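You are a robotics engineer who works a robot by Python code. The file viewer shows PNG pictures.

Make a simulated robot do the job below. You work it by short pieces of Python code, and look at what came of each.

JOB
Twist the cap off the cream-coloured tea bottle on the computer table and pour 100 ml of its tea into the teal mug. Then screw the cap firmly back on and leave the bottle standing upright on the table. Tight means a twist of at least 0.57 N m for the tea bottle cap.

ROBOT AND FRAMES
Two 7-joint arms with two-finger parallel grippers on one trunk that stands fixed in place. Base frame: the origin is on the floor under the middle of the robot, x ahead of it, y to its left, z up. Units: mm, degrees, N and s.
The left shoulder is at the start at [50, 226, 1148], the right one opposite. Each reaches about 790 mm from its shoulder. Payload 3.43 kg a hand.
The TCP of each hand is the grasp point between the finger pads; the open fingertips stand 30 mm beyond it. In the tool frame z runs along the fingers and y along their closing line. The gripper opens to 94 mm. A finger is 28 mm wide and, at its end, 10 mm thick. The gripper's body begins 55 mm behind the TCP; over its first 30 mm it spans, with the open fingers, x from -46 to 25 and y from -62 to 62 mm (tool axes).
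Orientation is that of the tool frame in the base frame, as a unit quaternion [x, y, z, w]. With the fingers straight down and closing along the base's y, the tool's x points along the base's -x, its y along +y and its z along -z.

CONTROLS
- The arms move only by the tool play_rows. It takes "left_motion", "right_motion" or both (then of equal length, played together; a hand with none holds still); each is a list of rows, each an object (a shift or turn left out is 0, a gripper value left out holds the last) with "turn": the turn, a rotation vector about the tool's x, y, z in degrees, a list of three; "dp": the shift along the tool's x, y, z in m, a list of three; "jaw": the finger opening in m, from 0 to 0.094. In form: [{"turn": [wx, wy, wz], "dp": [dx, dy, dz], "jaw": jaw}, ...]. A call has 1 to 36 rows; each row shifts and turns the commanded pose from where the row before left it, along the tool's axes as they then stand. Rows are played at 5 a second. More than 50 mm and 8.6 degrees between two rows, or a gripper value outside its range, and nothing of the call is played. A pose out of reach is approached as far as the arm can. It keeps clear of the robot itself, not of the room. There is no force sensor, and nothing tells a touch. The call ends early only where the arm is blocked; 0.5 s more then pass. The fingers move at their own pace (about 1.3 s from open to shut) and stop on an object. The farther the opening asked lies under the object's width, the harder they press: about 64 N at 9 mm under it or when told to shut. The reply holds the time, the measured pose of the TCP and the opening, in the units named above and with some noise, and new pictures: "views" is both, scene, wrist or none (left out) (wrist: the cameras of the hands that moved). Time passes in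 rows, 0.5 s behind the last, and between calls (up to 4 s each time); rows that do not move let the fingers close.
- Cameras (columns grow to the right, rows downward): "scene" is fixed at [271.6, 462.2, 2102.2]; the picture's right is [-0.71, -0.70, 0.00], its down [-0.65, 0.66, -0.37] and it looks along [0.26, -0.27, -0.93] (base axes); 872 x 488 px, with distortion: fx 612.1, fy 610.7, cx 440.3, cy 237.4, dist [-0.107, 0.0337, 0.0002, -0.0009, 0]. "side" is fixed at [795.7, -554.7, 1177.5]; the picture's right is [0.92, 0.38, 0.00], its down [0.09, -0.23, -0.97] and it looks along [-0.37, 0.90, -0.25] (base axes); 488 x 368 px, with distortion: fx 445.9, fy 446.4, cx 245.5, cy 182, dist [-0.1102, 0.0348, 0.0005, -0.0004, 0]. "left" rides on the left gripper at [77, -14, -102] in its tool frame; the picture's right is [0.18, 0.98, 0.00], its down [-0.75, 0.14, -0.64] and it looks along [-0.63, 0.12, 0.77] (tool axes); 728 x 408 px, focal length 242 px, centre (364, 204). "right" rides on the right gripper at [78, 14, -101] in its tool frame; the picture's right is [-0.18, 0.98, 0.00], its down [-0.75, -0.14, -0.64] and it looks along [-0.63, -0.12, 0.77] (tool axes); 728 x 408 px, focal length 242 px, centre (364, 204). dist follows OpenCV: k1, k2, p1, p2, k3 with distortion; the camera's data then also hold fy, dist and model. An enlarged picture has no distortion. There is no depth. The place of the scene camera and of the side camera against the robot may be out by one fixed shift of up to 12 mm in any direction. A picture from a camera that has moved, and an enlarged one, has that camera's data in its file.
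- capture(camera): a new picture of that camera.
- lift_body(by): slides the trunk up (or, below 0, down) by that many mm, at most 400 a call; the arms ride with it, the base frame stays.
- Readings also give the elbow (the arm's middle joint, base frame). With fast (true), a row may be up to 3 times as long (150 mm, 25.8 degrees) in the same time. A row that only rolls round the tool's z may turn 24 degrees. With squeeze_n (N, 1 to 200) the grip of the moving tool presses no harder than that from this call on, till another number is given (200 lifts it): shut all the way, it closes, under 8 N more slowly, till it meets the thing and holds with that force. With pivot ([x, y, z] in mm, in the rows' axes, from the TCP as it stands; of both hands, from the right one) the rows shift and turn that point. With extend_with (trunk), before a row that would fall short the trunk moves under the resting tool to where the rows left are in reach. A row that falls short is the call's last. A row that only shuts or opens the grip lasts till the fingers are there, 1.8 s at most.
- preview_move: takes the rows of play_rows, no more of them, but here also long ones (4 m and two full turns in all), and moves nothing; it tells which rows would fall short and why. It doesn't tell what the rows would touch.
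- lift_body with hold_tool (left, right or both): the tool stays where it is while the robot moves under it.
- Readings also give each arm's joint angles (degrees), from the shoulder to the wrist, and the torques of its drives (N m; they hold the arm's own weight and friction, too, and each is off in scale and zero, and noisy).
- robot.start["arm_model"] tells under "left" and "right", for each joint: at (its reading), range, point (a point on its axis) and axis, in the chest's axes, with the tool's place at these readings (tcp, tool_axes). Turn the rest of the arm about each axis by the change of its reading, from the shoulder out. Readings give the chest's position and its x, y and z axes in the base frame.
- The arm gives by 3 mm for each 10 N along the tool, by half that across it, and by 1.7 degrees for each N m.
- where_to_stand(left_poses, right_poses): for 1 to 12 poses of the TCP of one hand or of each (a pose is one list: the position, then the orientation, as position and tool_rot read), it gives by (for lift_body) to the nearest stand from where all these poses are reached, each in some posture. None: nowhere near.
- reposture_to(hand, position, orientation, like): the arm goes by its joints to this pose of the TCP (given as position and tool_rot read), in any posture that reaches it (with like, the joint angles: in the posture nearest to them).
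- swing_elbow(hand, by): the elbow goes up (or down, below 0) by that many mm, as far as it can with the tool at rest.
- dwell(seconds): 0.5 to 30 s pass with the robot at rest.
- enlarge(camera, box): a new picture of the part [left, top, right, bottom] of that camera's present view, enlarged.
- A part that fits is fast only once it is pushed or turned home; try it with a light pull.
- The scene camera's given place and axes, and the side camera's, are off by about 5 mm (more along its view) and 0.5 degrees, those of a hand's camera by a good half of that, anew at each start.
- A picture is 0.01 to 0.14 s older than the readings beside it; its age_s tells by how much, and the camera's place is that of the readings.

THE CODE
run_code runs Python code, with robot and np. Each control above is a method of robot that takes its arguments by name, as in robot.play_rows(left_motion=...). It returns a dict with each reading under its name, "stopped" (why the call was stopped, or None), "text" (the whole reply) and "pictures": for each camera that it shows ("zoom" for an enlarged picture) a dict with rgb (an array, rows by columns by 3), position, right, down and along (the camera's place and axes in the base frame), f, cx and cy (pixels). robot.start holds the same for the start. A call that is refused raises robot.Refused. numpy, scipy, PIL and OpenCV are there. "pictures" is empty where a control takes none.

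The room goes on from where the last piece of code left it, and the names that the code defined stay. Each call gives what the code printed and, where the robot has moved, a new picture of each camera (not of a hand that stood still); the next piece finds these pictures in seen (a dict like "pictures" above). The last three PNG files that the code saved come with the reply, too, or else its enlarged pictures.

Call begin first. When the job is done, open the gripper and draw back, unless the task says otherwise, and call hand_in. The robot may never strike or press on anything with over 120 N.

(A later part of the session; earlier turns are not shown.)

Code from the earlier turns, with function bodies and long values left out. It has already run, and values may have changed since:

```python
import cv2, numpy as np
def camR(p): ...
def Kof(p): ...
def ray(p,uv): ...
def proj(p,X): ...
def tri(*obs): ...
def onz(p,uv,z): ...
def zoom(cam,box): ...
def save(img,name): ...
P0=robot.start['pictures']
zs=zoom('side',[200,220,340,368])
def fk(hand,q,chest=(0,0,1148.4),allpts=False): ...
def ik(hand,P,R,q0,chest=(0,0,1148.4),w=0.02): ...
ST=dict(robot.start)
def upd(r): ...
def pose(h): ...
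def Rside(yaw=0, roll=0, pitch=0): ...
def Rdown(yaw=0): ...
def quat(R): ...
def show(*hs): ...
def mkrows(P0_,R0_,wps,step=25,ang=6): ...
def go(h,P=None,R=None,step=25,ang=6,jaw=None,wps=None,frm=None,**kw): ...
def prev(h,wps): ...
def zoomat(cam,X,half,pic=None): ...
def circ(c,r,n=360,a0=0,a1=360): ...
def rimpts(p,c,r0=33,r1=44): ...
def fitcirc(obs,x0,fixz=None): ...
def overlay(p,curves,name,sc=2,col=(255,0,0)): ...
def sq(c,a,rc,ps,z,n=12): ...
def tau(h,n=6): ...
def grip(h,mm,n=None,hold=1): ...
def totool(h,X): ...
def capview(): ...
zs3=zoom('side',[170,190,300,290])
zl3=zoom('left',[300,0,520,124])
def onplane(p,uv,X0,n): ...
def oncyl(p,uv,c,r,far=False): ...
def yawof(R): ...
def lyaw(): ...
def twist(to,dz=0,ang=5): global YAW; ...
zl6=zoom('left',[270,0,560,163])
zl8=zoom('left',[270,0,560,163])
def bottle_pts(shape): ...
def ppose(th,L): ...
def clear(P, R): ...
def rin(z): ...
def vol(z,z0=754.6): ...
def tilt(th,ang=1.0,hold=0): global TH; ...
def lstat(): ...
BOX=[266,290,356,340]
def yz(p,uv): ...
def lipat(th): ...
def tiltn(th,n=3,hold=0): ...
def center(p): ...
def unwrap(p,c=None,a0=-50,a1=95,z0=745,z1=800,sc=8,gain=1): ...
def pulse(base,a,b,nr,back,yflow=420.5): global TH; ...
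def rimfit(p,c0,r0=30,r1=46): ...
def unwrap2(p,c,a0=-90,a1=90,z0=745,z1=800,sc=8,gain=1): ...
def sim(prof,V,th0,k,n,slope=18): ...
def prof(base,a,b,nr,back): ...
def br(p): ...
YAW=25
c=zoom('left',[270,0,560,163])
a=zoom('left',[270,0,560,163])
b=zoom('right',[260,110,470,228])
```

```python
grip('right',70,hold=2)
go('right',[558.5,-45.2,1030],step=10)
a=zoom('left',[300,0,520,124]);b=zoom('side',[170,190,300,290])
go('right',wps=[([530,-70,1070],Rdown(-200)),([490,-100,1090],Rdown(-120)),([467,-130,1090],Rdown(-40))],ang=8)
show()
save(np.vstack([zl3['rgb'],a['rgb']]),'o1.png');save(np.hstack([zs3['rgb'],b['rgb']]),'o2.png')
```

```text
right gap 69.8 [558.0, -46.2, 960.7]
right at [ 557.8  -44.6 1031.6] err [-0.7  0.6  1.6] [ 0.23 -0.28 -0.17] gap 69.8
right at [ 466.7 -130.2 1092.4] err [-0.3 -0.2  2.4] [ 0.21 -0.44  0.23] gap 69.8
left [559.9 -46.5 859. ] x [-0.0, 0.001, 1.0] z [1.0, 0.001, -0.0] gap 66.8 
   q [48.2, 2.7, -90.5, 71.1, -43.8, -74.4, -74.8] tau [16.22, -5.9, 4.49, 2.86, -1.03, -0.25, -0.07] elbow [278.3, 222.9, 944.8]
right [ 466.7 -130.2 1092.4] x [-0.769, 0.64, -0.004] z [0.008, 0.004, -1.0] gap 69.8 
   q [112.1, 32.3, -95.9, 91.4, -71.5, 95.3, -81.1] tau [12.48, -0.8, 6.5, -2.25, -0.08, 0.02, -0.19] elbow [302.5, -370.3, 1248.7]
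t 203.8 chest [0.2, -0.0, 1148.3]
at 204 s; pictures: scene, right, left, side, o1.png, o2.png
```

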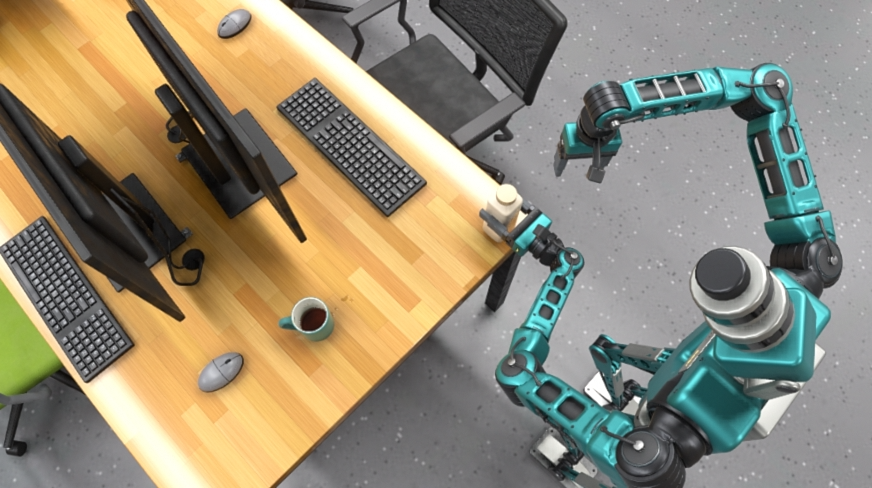

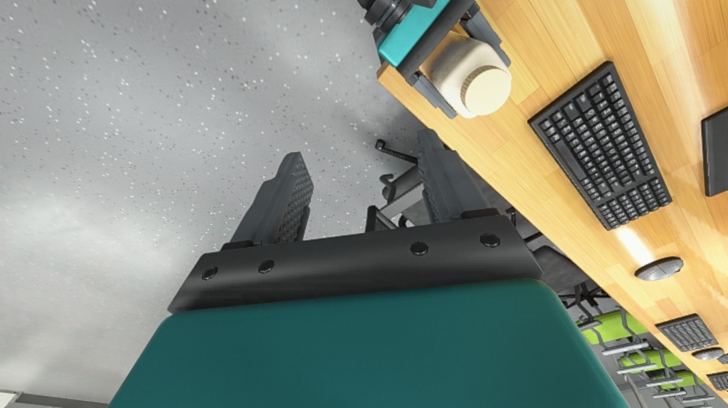

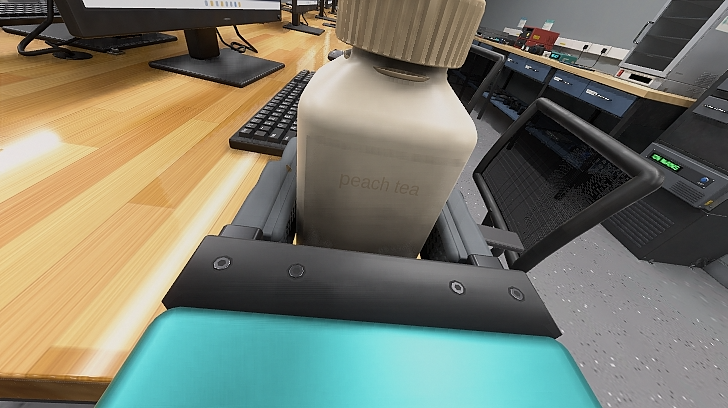

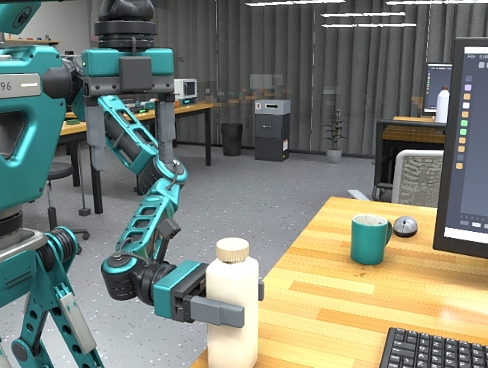

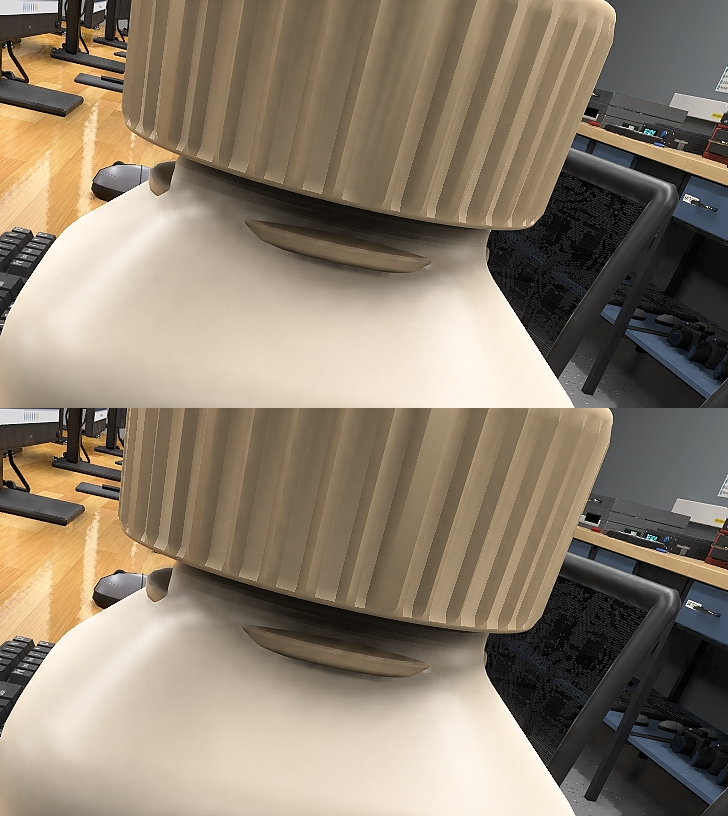

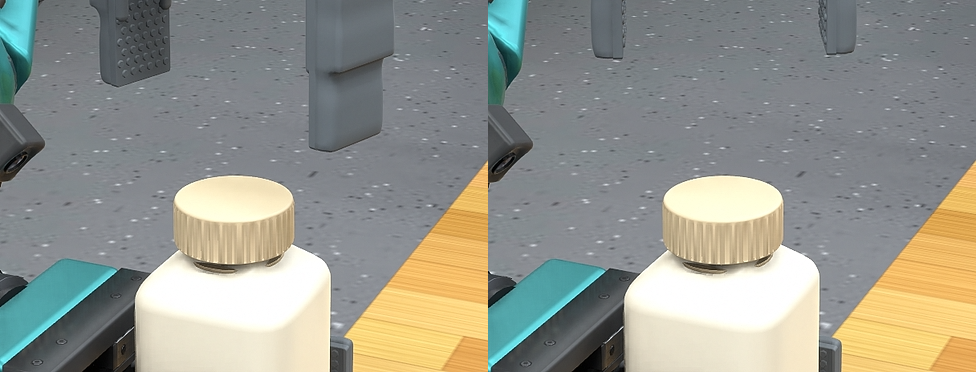

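```python
go('left',[560,-44.3,874],step=5);go('left',[605,-25,874],step=10)
go('left',[605,-25,863],step=4);go('left',[605,-25,859.3],step=2);print(tau('left',2))
grip('left',94,hold=3)
go('left',[500,-25,862],step=12)
go('left',[470,60,930],step=20)
grip('right',94)
upd(robot.dwell(seconds=2));show()
e1=zoom('side',[200,220,340,368]);e2=zoom('scene',BOX);e3=zoom('scene',[430,170,550,250])
print(center(e2))
now=robot.capture(camera='scene')['pictures']['scene']
d=np.abs(now['rgb'].astype(int)-P0['scene']['rgb'].astype(int)).max(2)
save(np.clip(d*3,0,255).astype(np.uint8),'o1.png')
save(np.hstack([zs['rgb'],e1['rgb']]),'o2.png');save(np.hstack([cv2.resize(e2['rgb'],(790,441)),unwrap(e2,gain=1.4)]),'o3.png')
```

```text
left at [560.1 -46.1 873.4] err [ 0.1 -1.8 -0.6] [-0.08  0.16 -0.08] gap 66.8
left at [605.3 -26.  874.1] err [ 0.3 -1.   0.1] [-0.08  0.08  0.08] gap 66.8
left at [606.2 -25.5 863.3] err [ 1.2 -0.5  0.3] [-0.08  0.    0.08] gap 66.8
left at [606.1 -25.3 859.8] err [ 1.1 -0.3  0.5] [-0.08  0.    0.08] gap 66.8
(array([16.67, -5.29,  3.93,  2.75, -0.71, -0.1 , -0.1 ]), array([0.27, 0.17, 0.13, 0.01, 0.04, 0.01, 0.01]))
left gap 94.0 [606.5, -24.4, 857.8]
left at [498.8 -24.  860.6] err [-1.2  1.  -1.4] [-0.   -0.    0.16] gap 94.0
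left at [470.5  58.4 930.4] err [ 0.5 -1.6  0.4] [-0.16  0.16  0.  ] gap 94.0
right gap 93.7 [466.9, -130.4, 1092.0]
left [470.4  58.2 930. ] x [-0.0, 0.003, 1.0] z [1.0, 0.003, -0.0] gap 94.0 
   q [47.4, 28.1, -90.6, 114.3, -42.9, -87.7, -87.0] tau [13.06, -0.87, 4.71, 3.28, -0.99, -0.03, -0.11] elbow [254.9, 350.2, 959.4]
right [ 466.9 -130.4 1092. ] x [-0.765, 0.645, -0.001] z [0.003, 0.003, -1.0] gap 93.7 
   q [112.2, 32.2, -95.9, 91.1, -71.3, 95.6, -81.1] tau [12.87, -0.71, 6.28, -2.09, -0.01, -0.04, -0.18] elbow [299.5, -372.3, 1247.7]
t 217.1 chest [0.5, -0.2, 1146.8]
[697.69 423.4 ]
at 217 s; pictures: scene, right, left, side, o1.png, o2.png, o3.png
```

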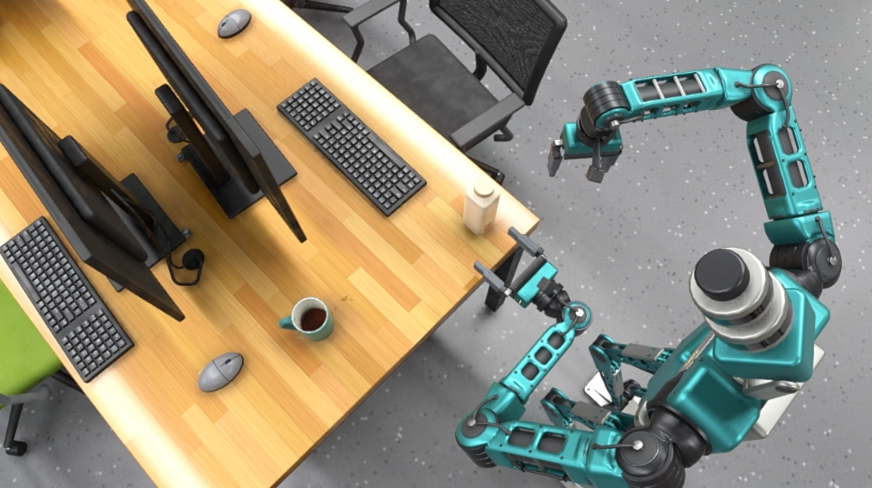

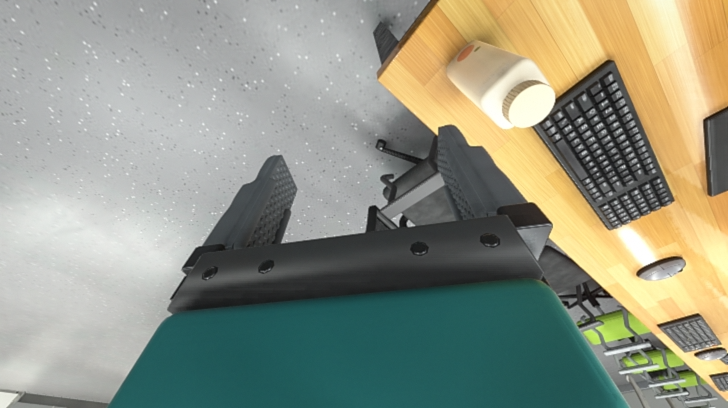

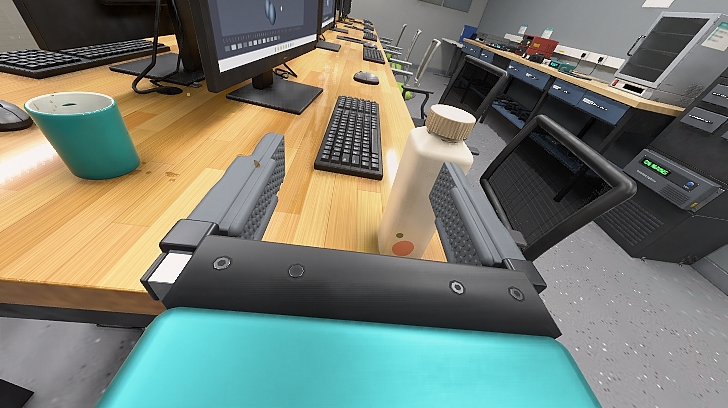

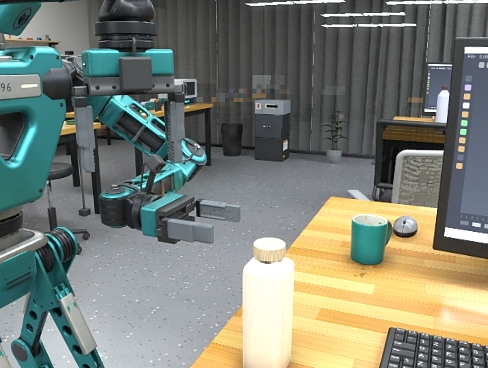

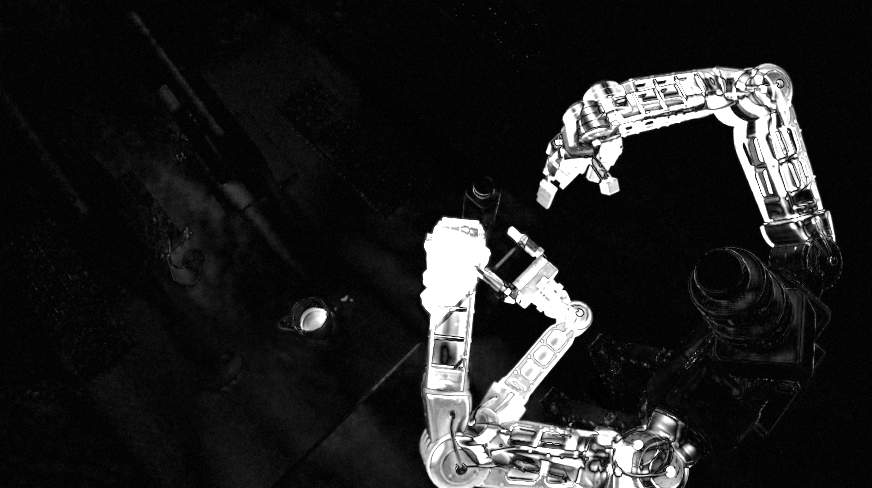

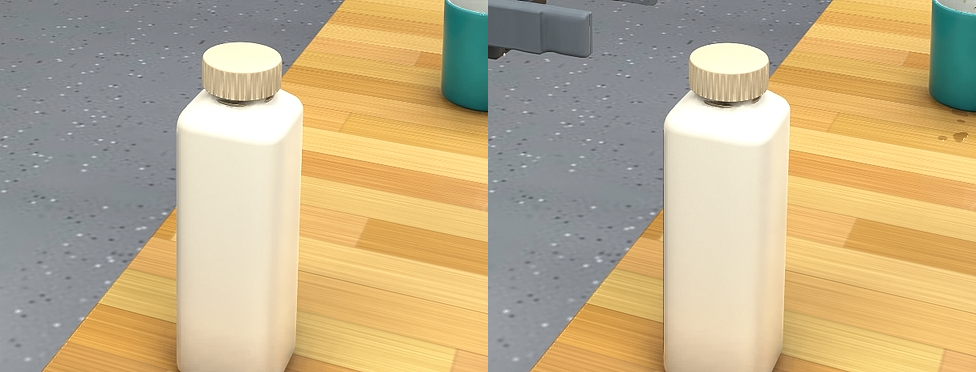

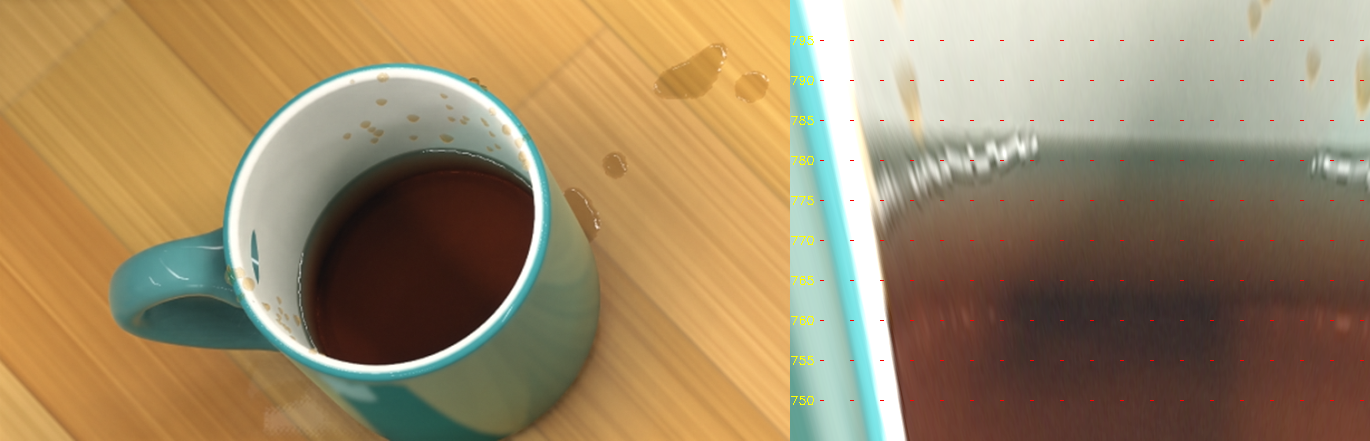

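Request:
hand_in()

```text
Handed in.
```

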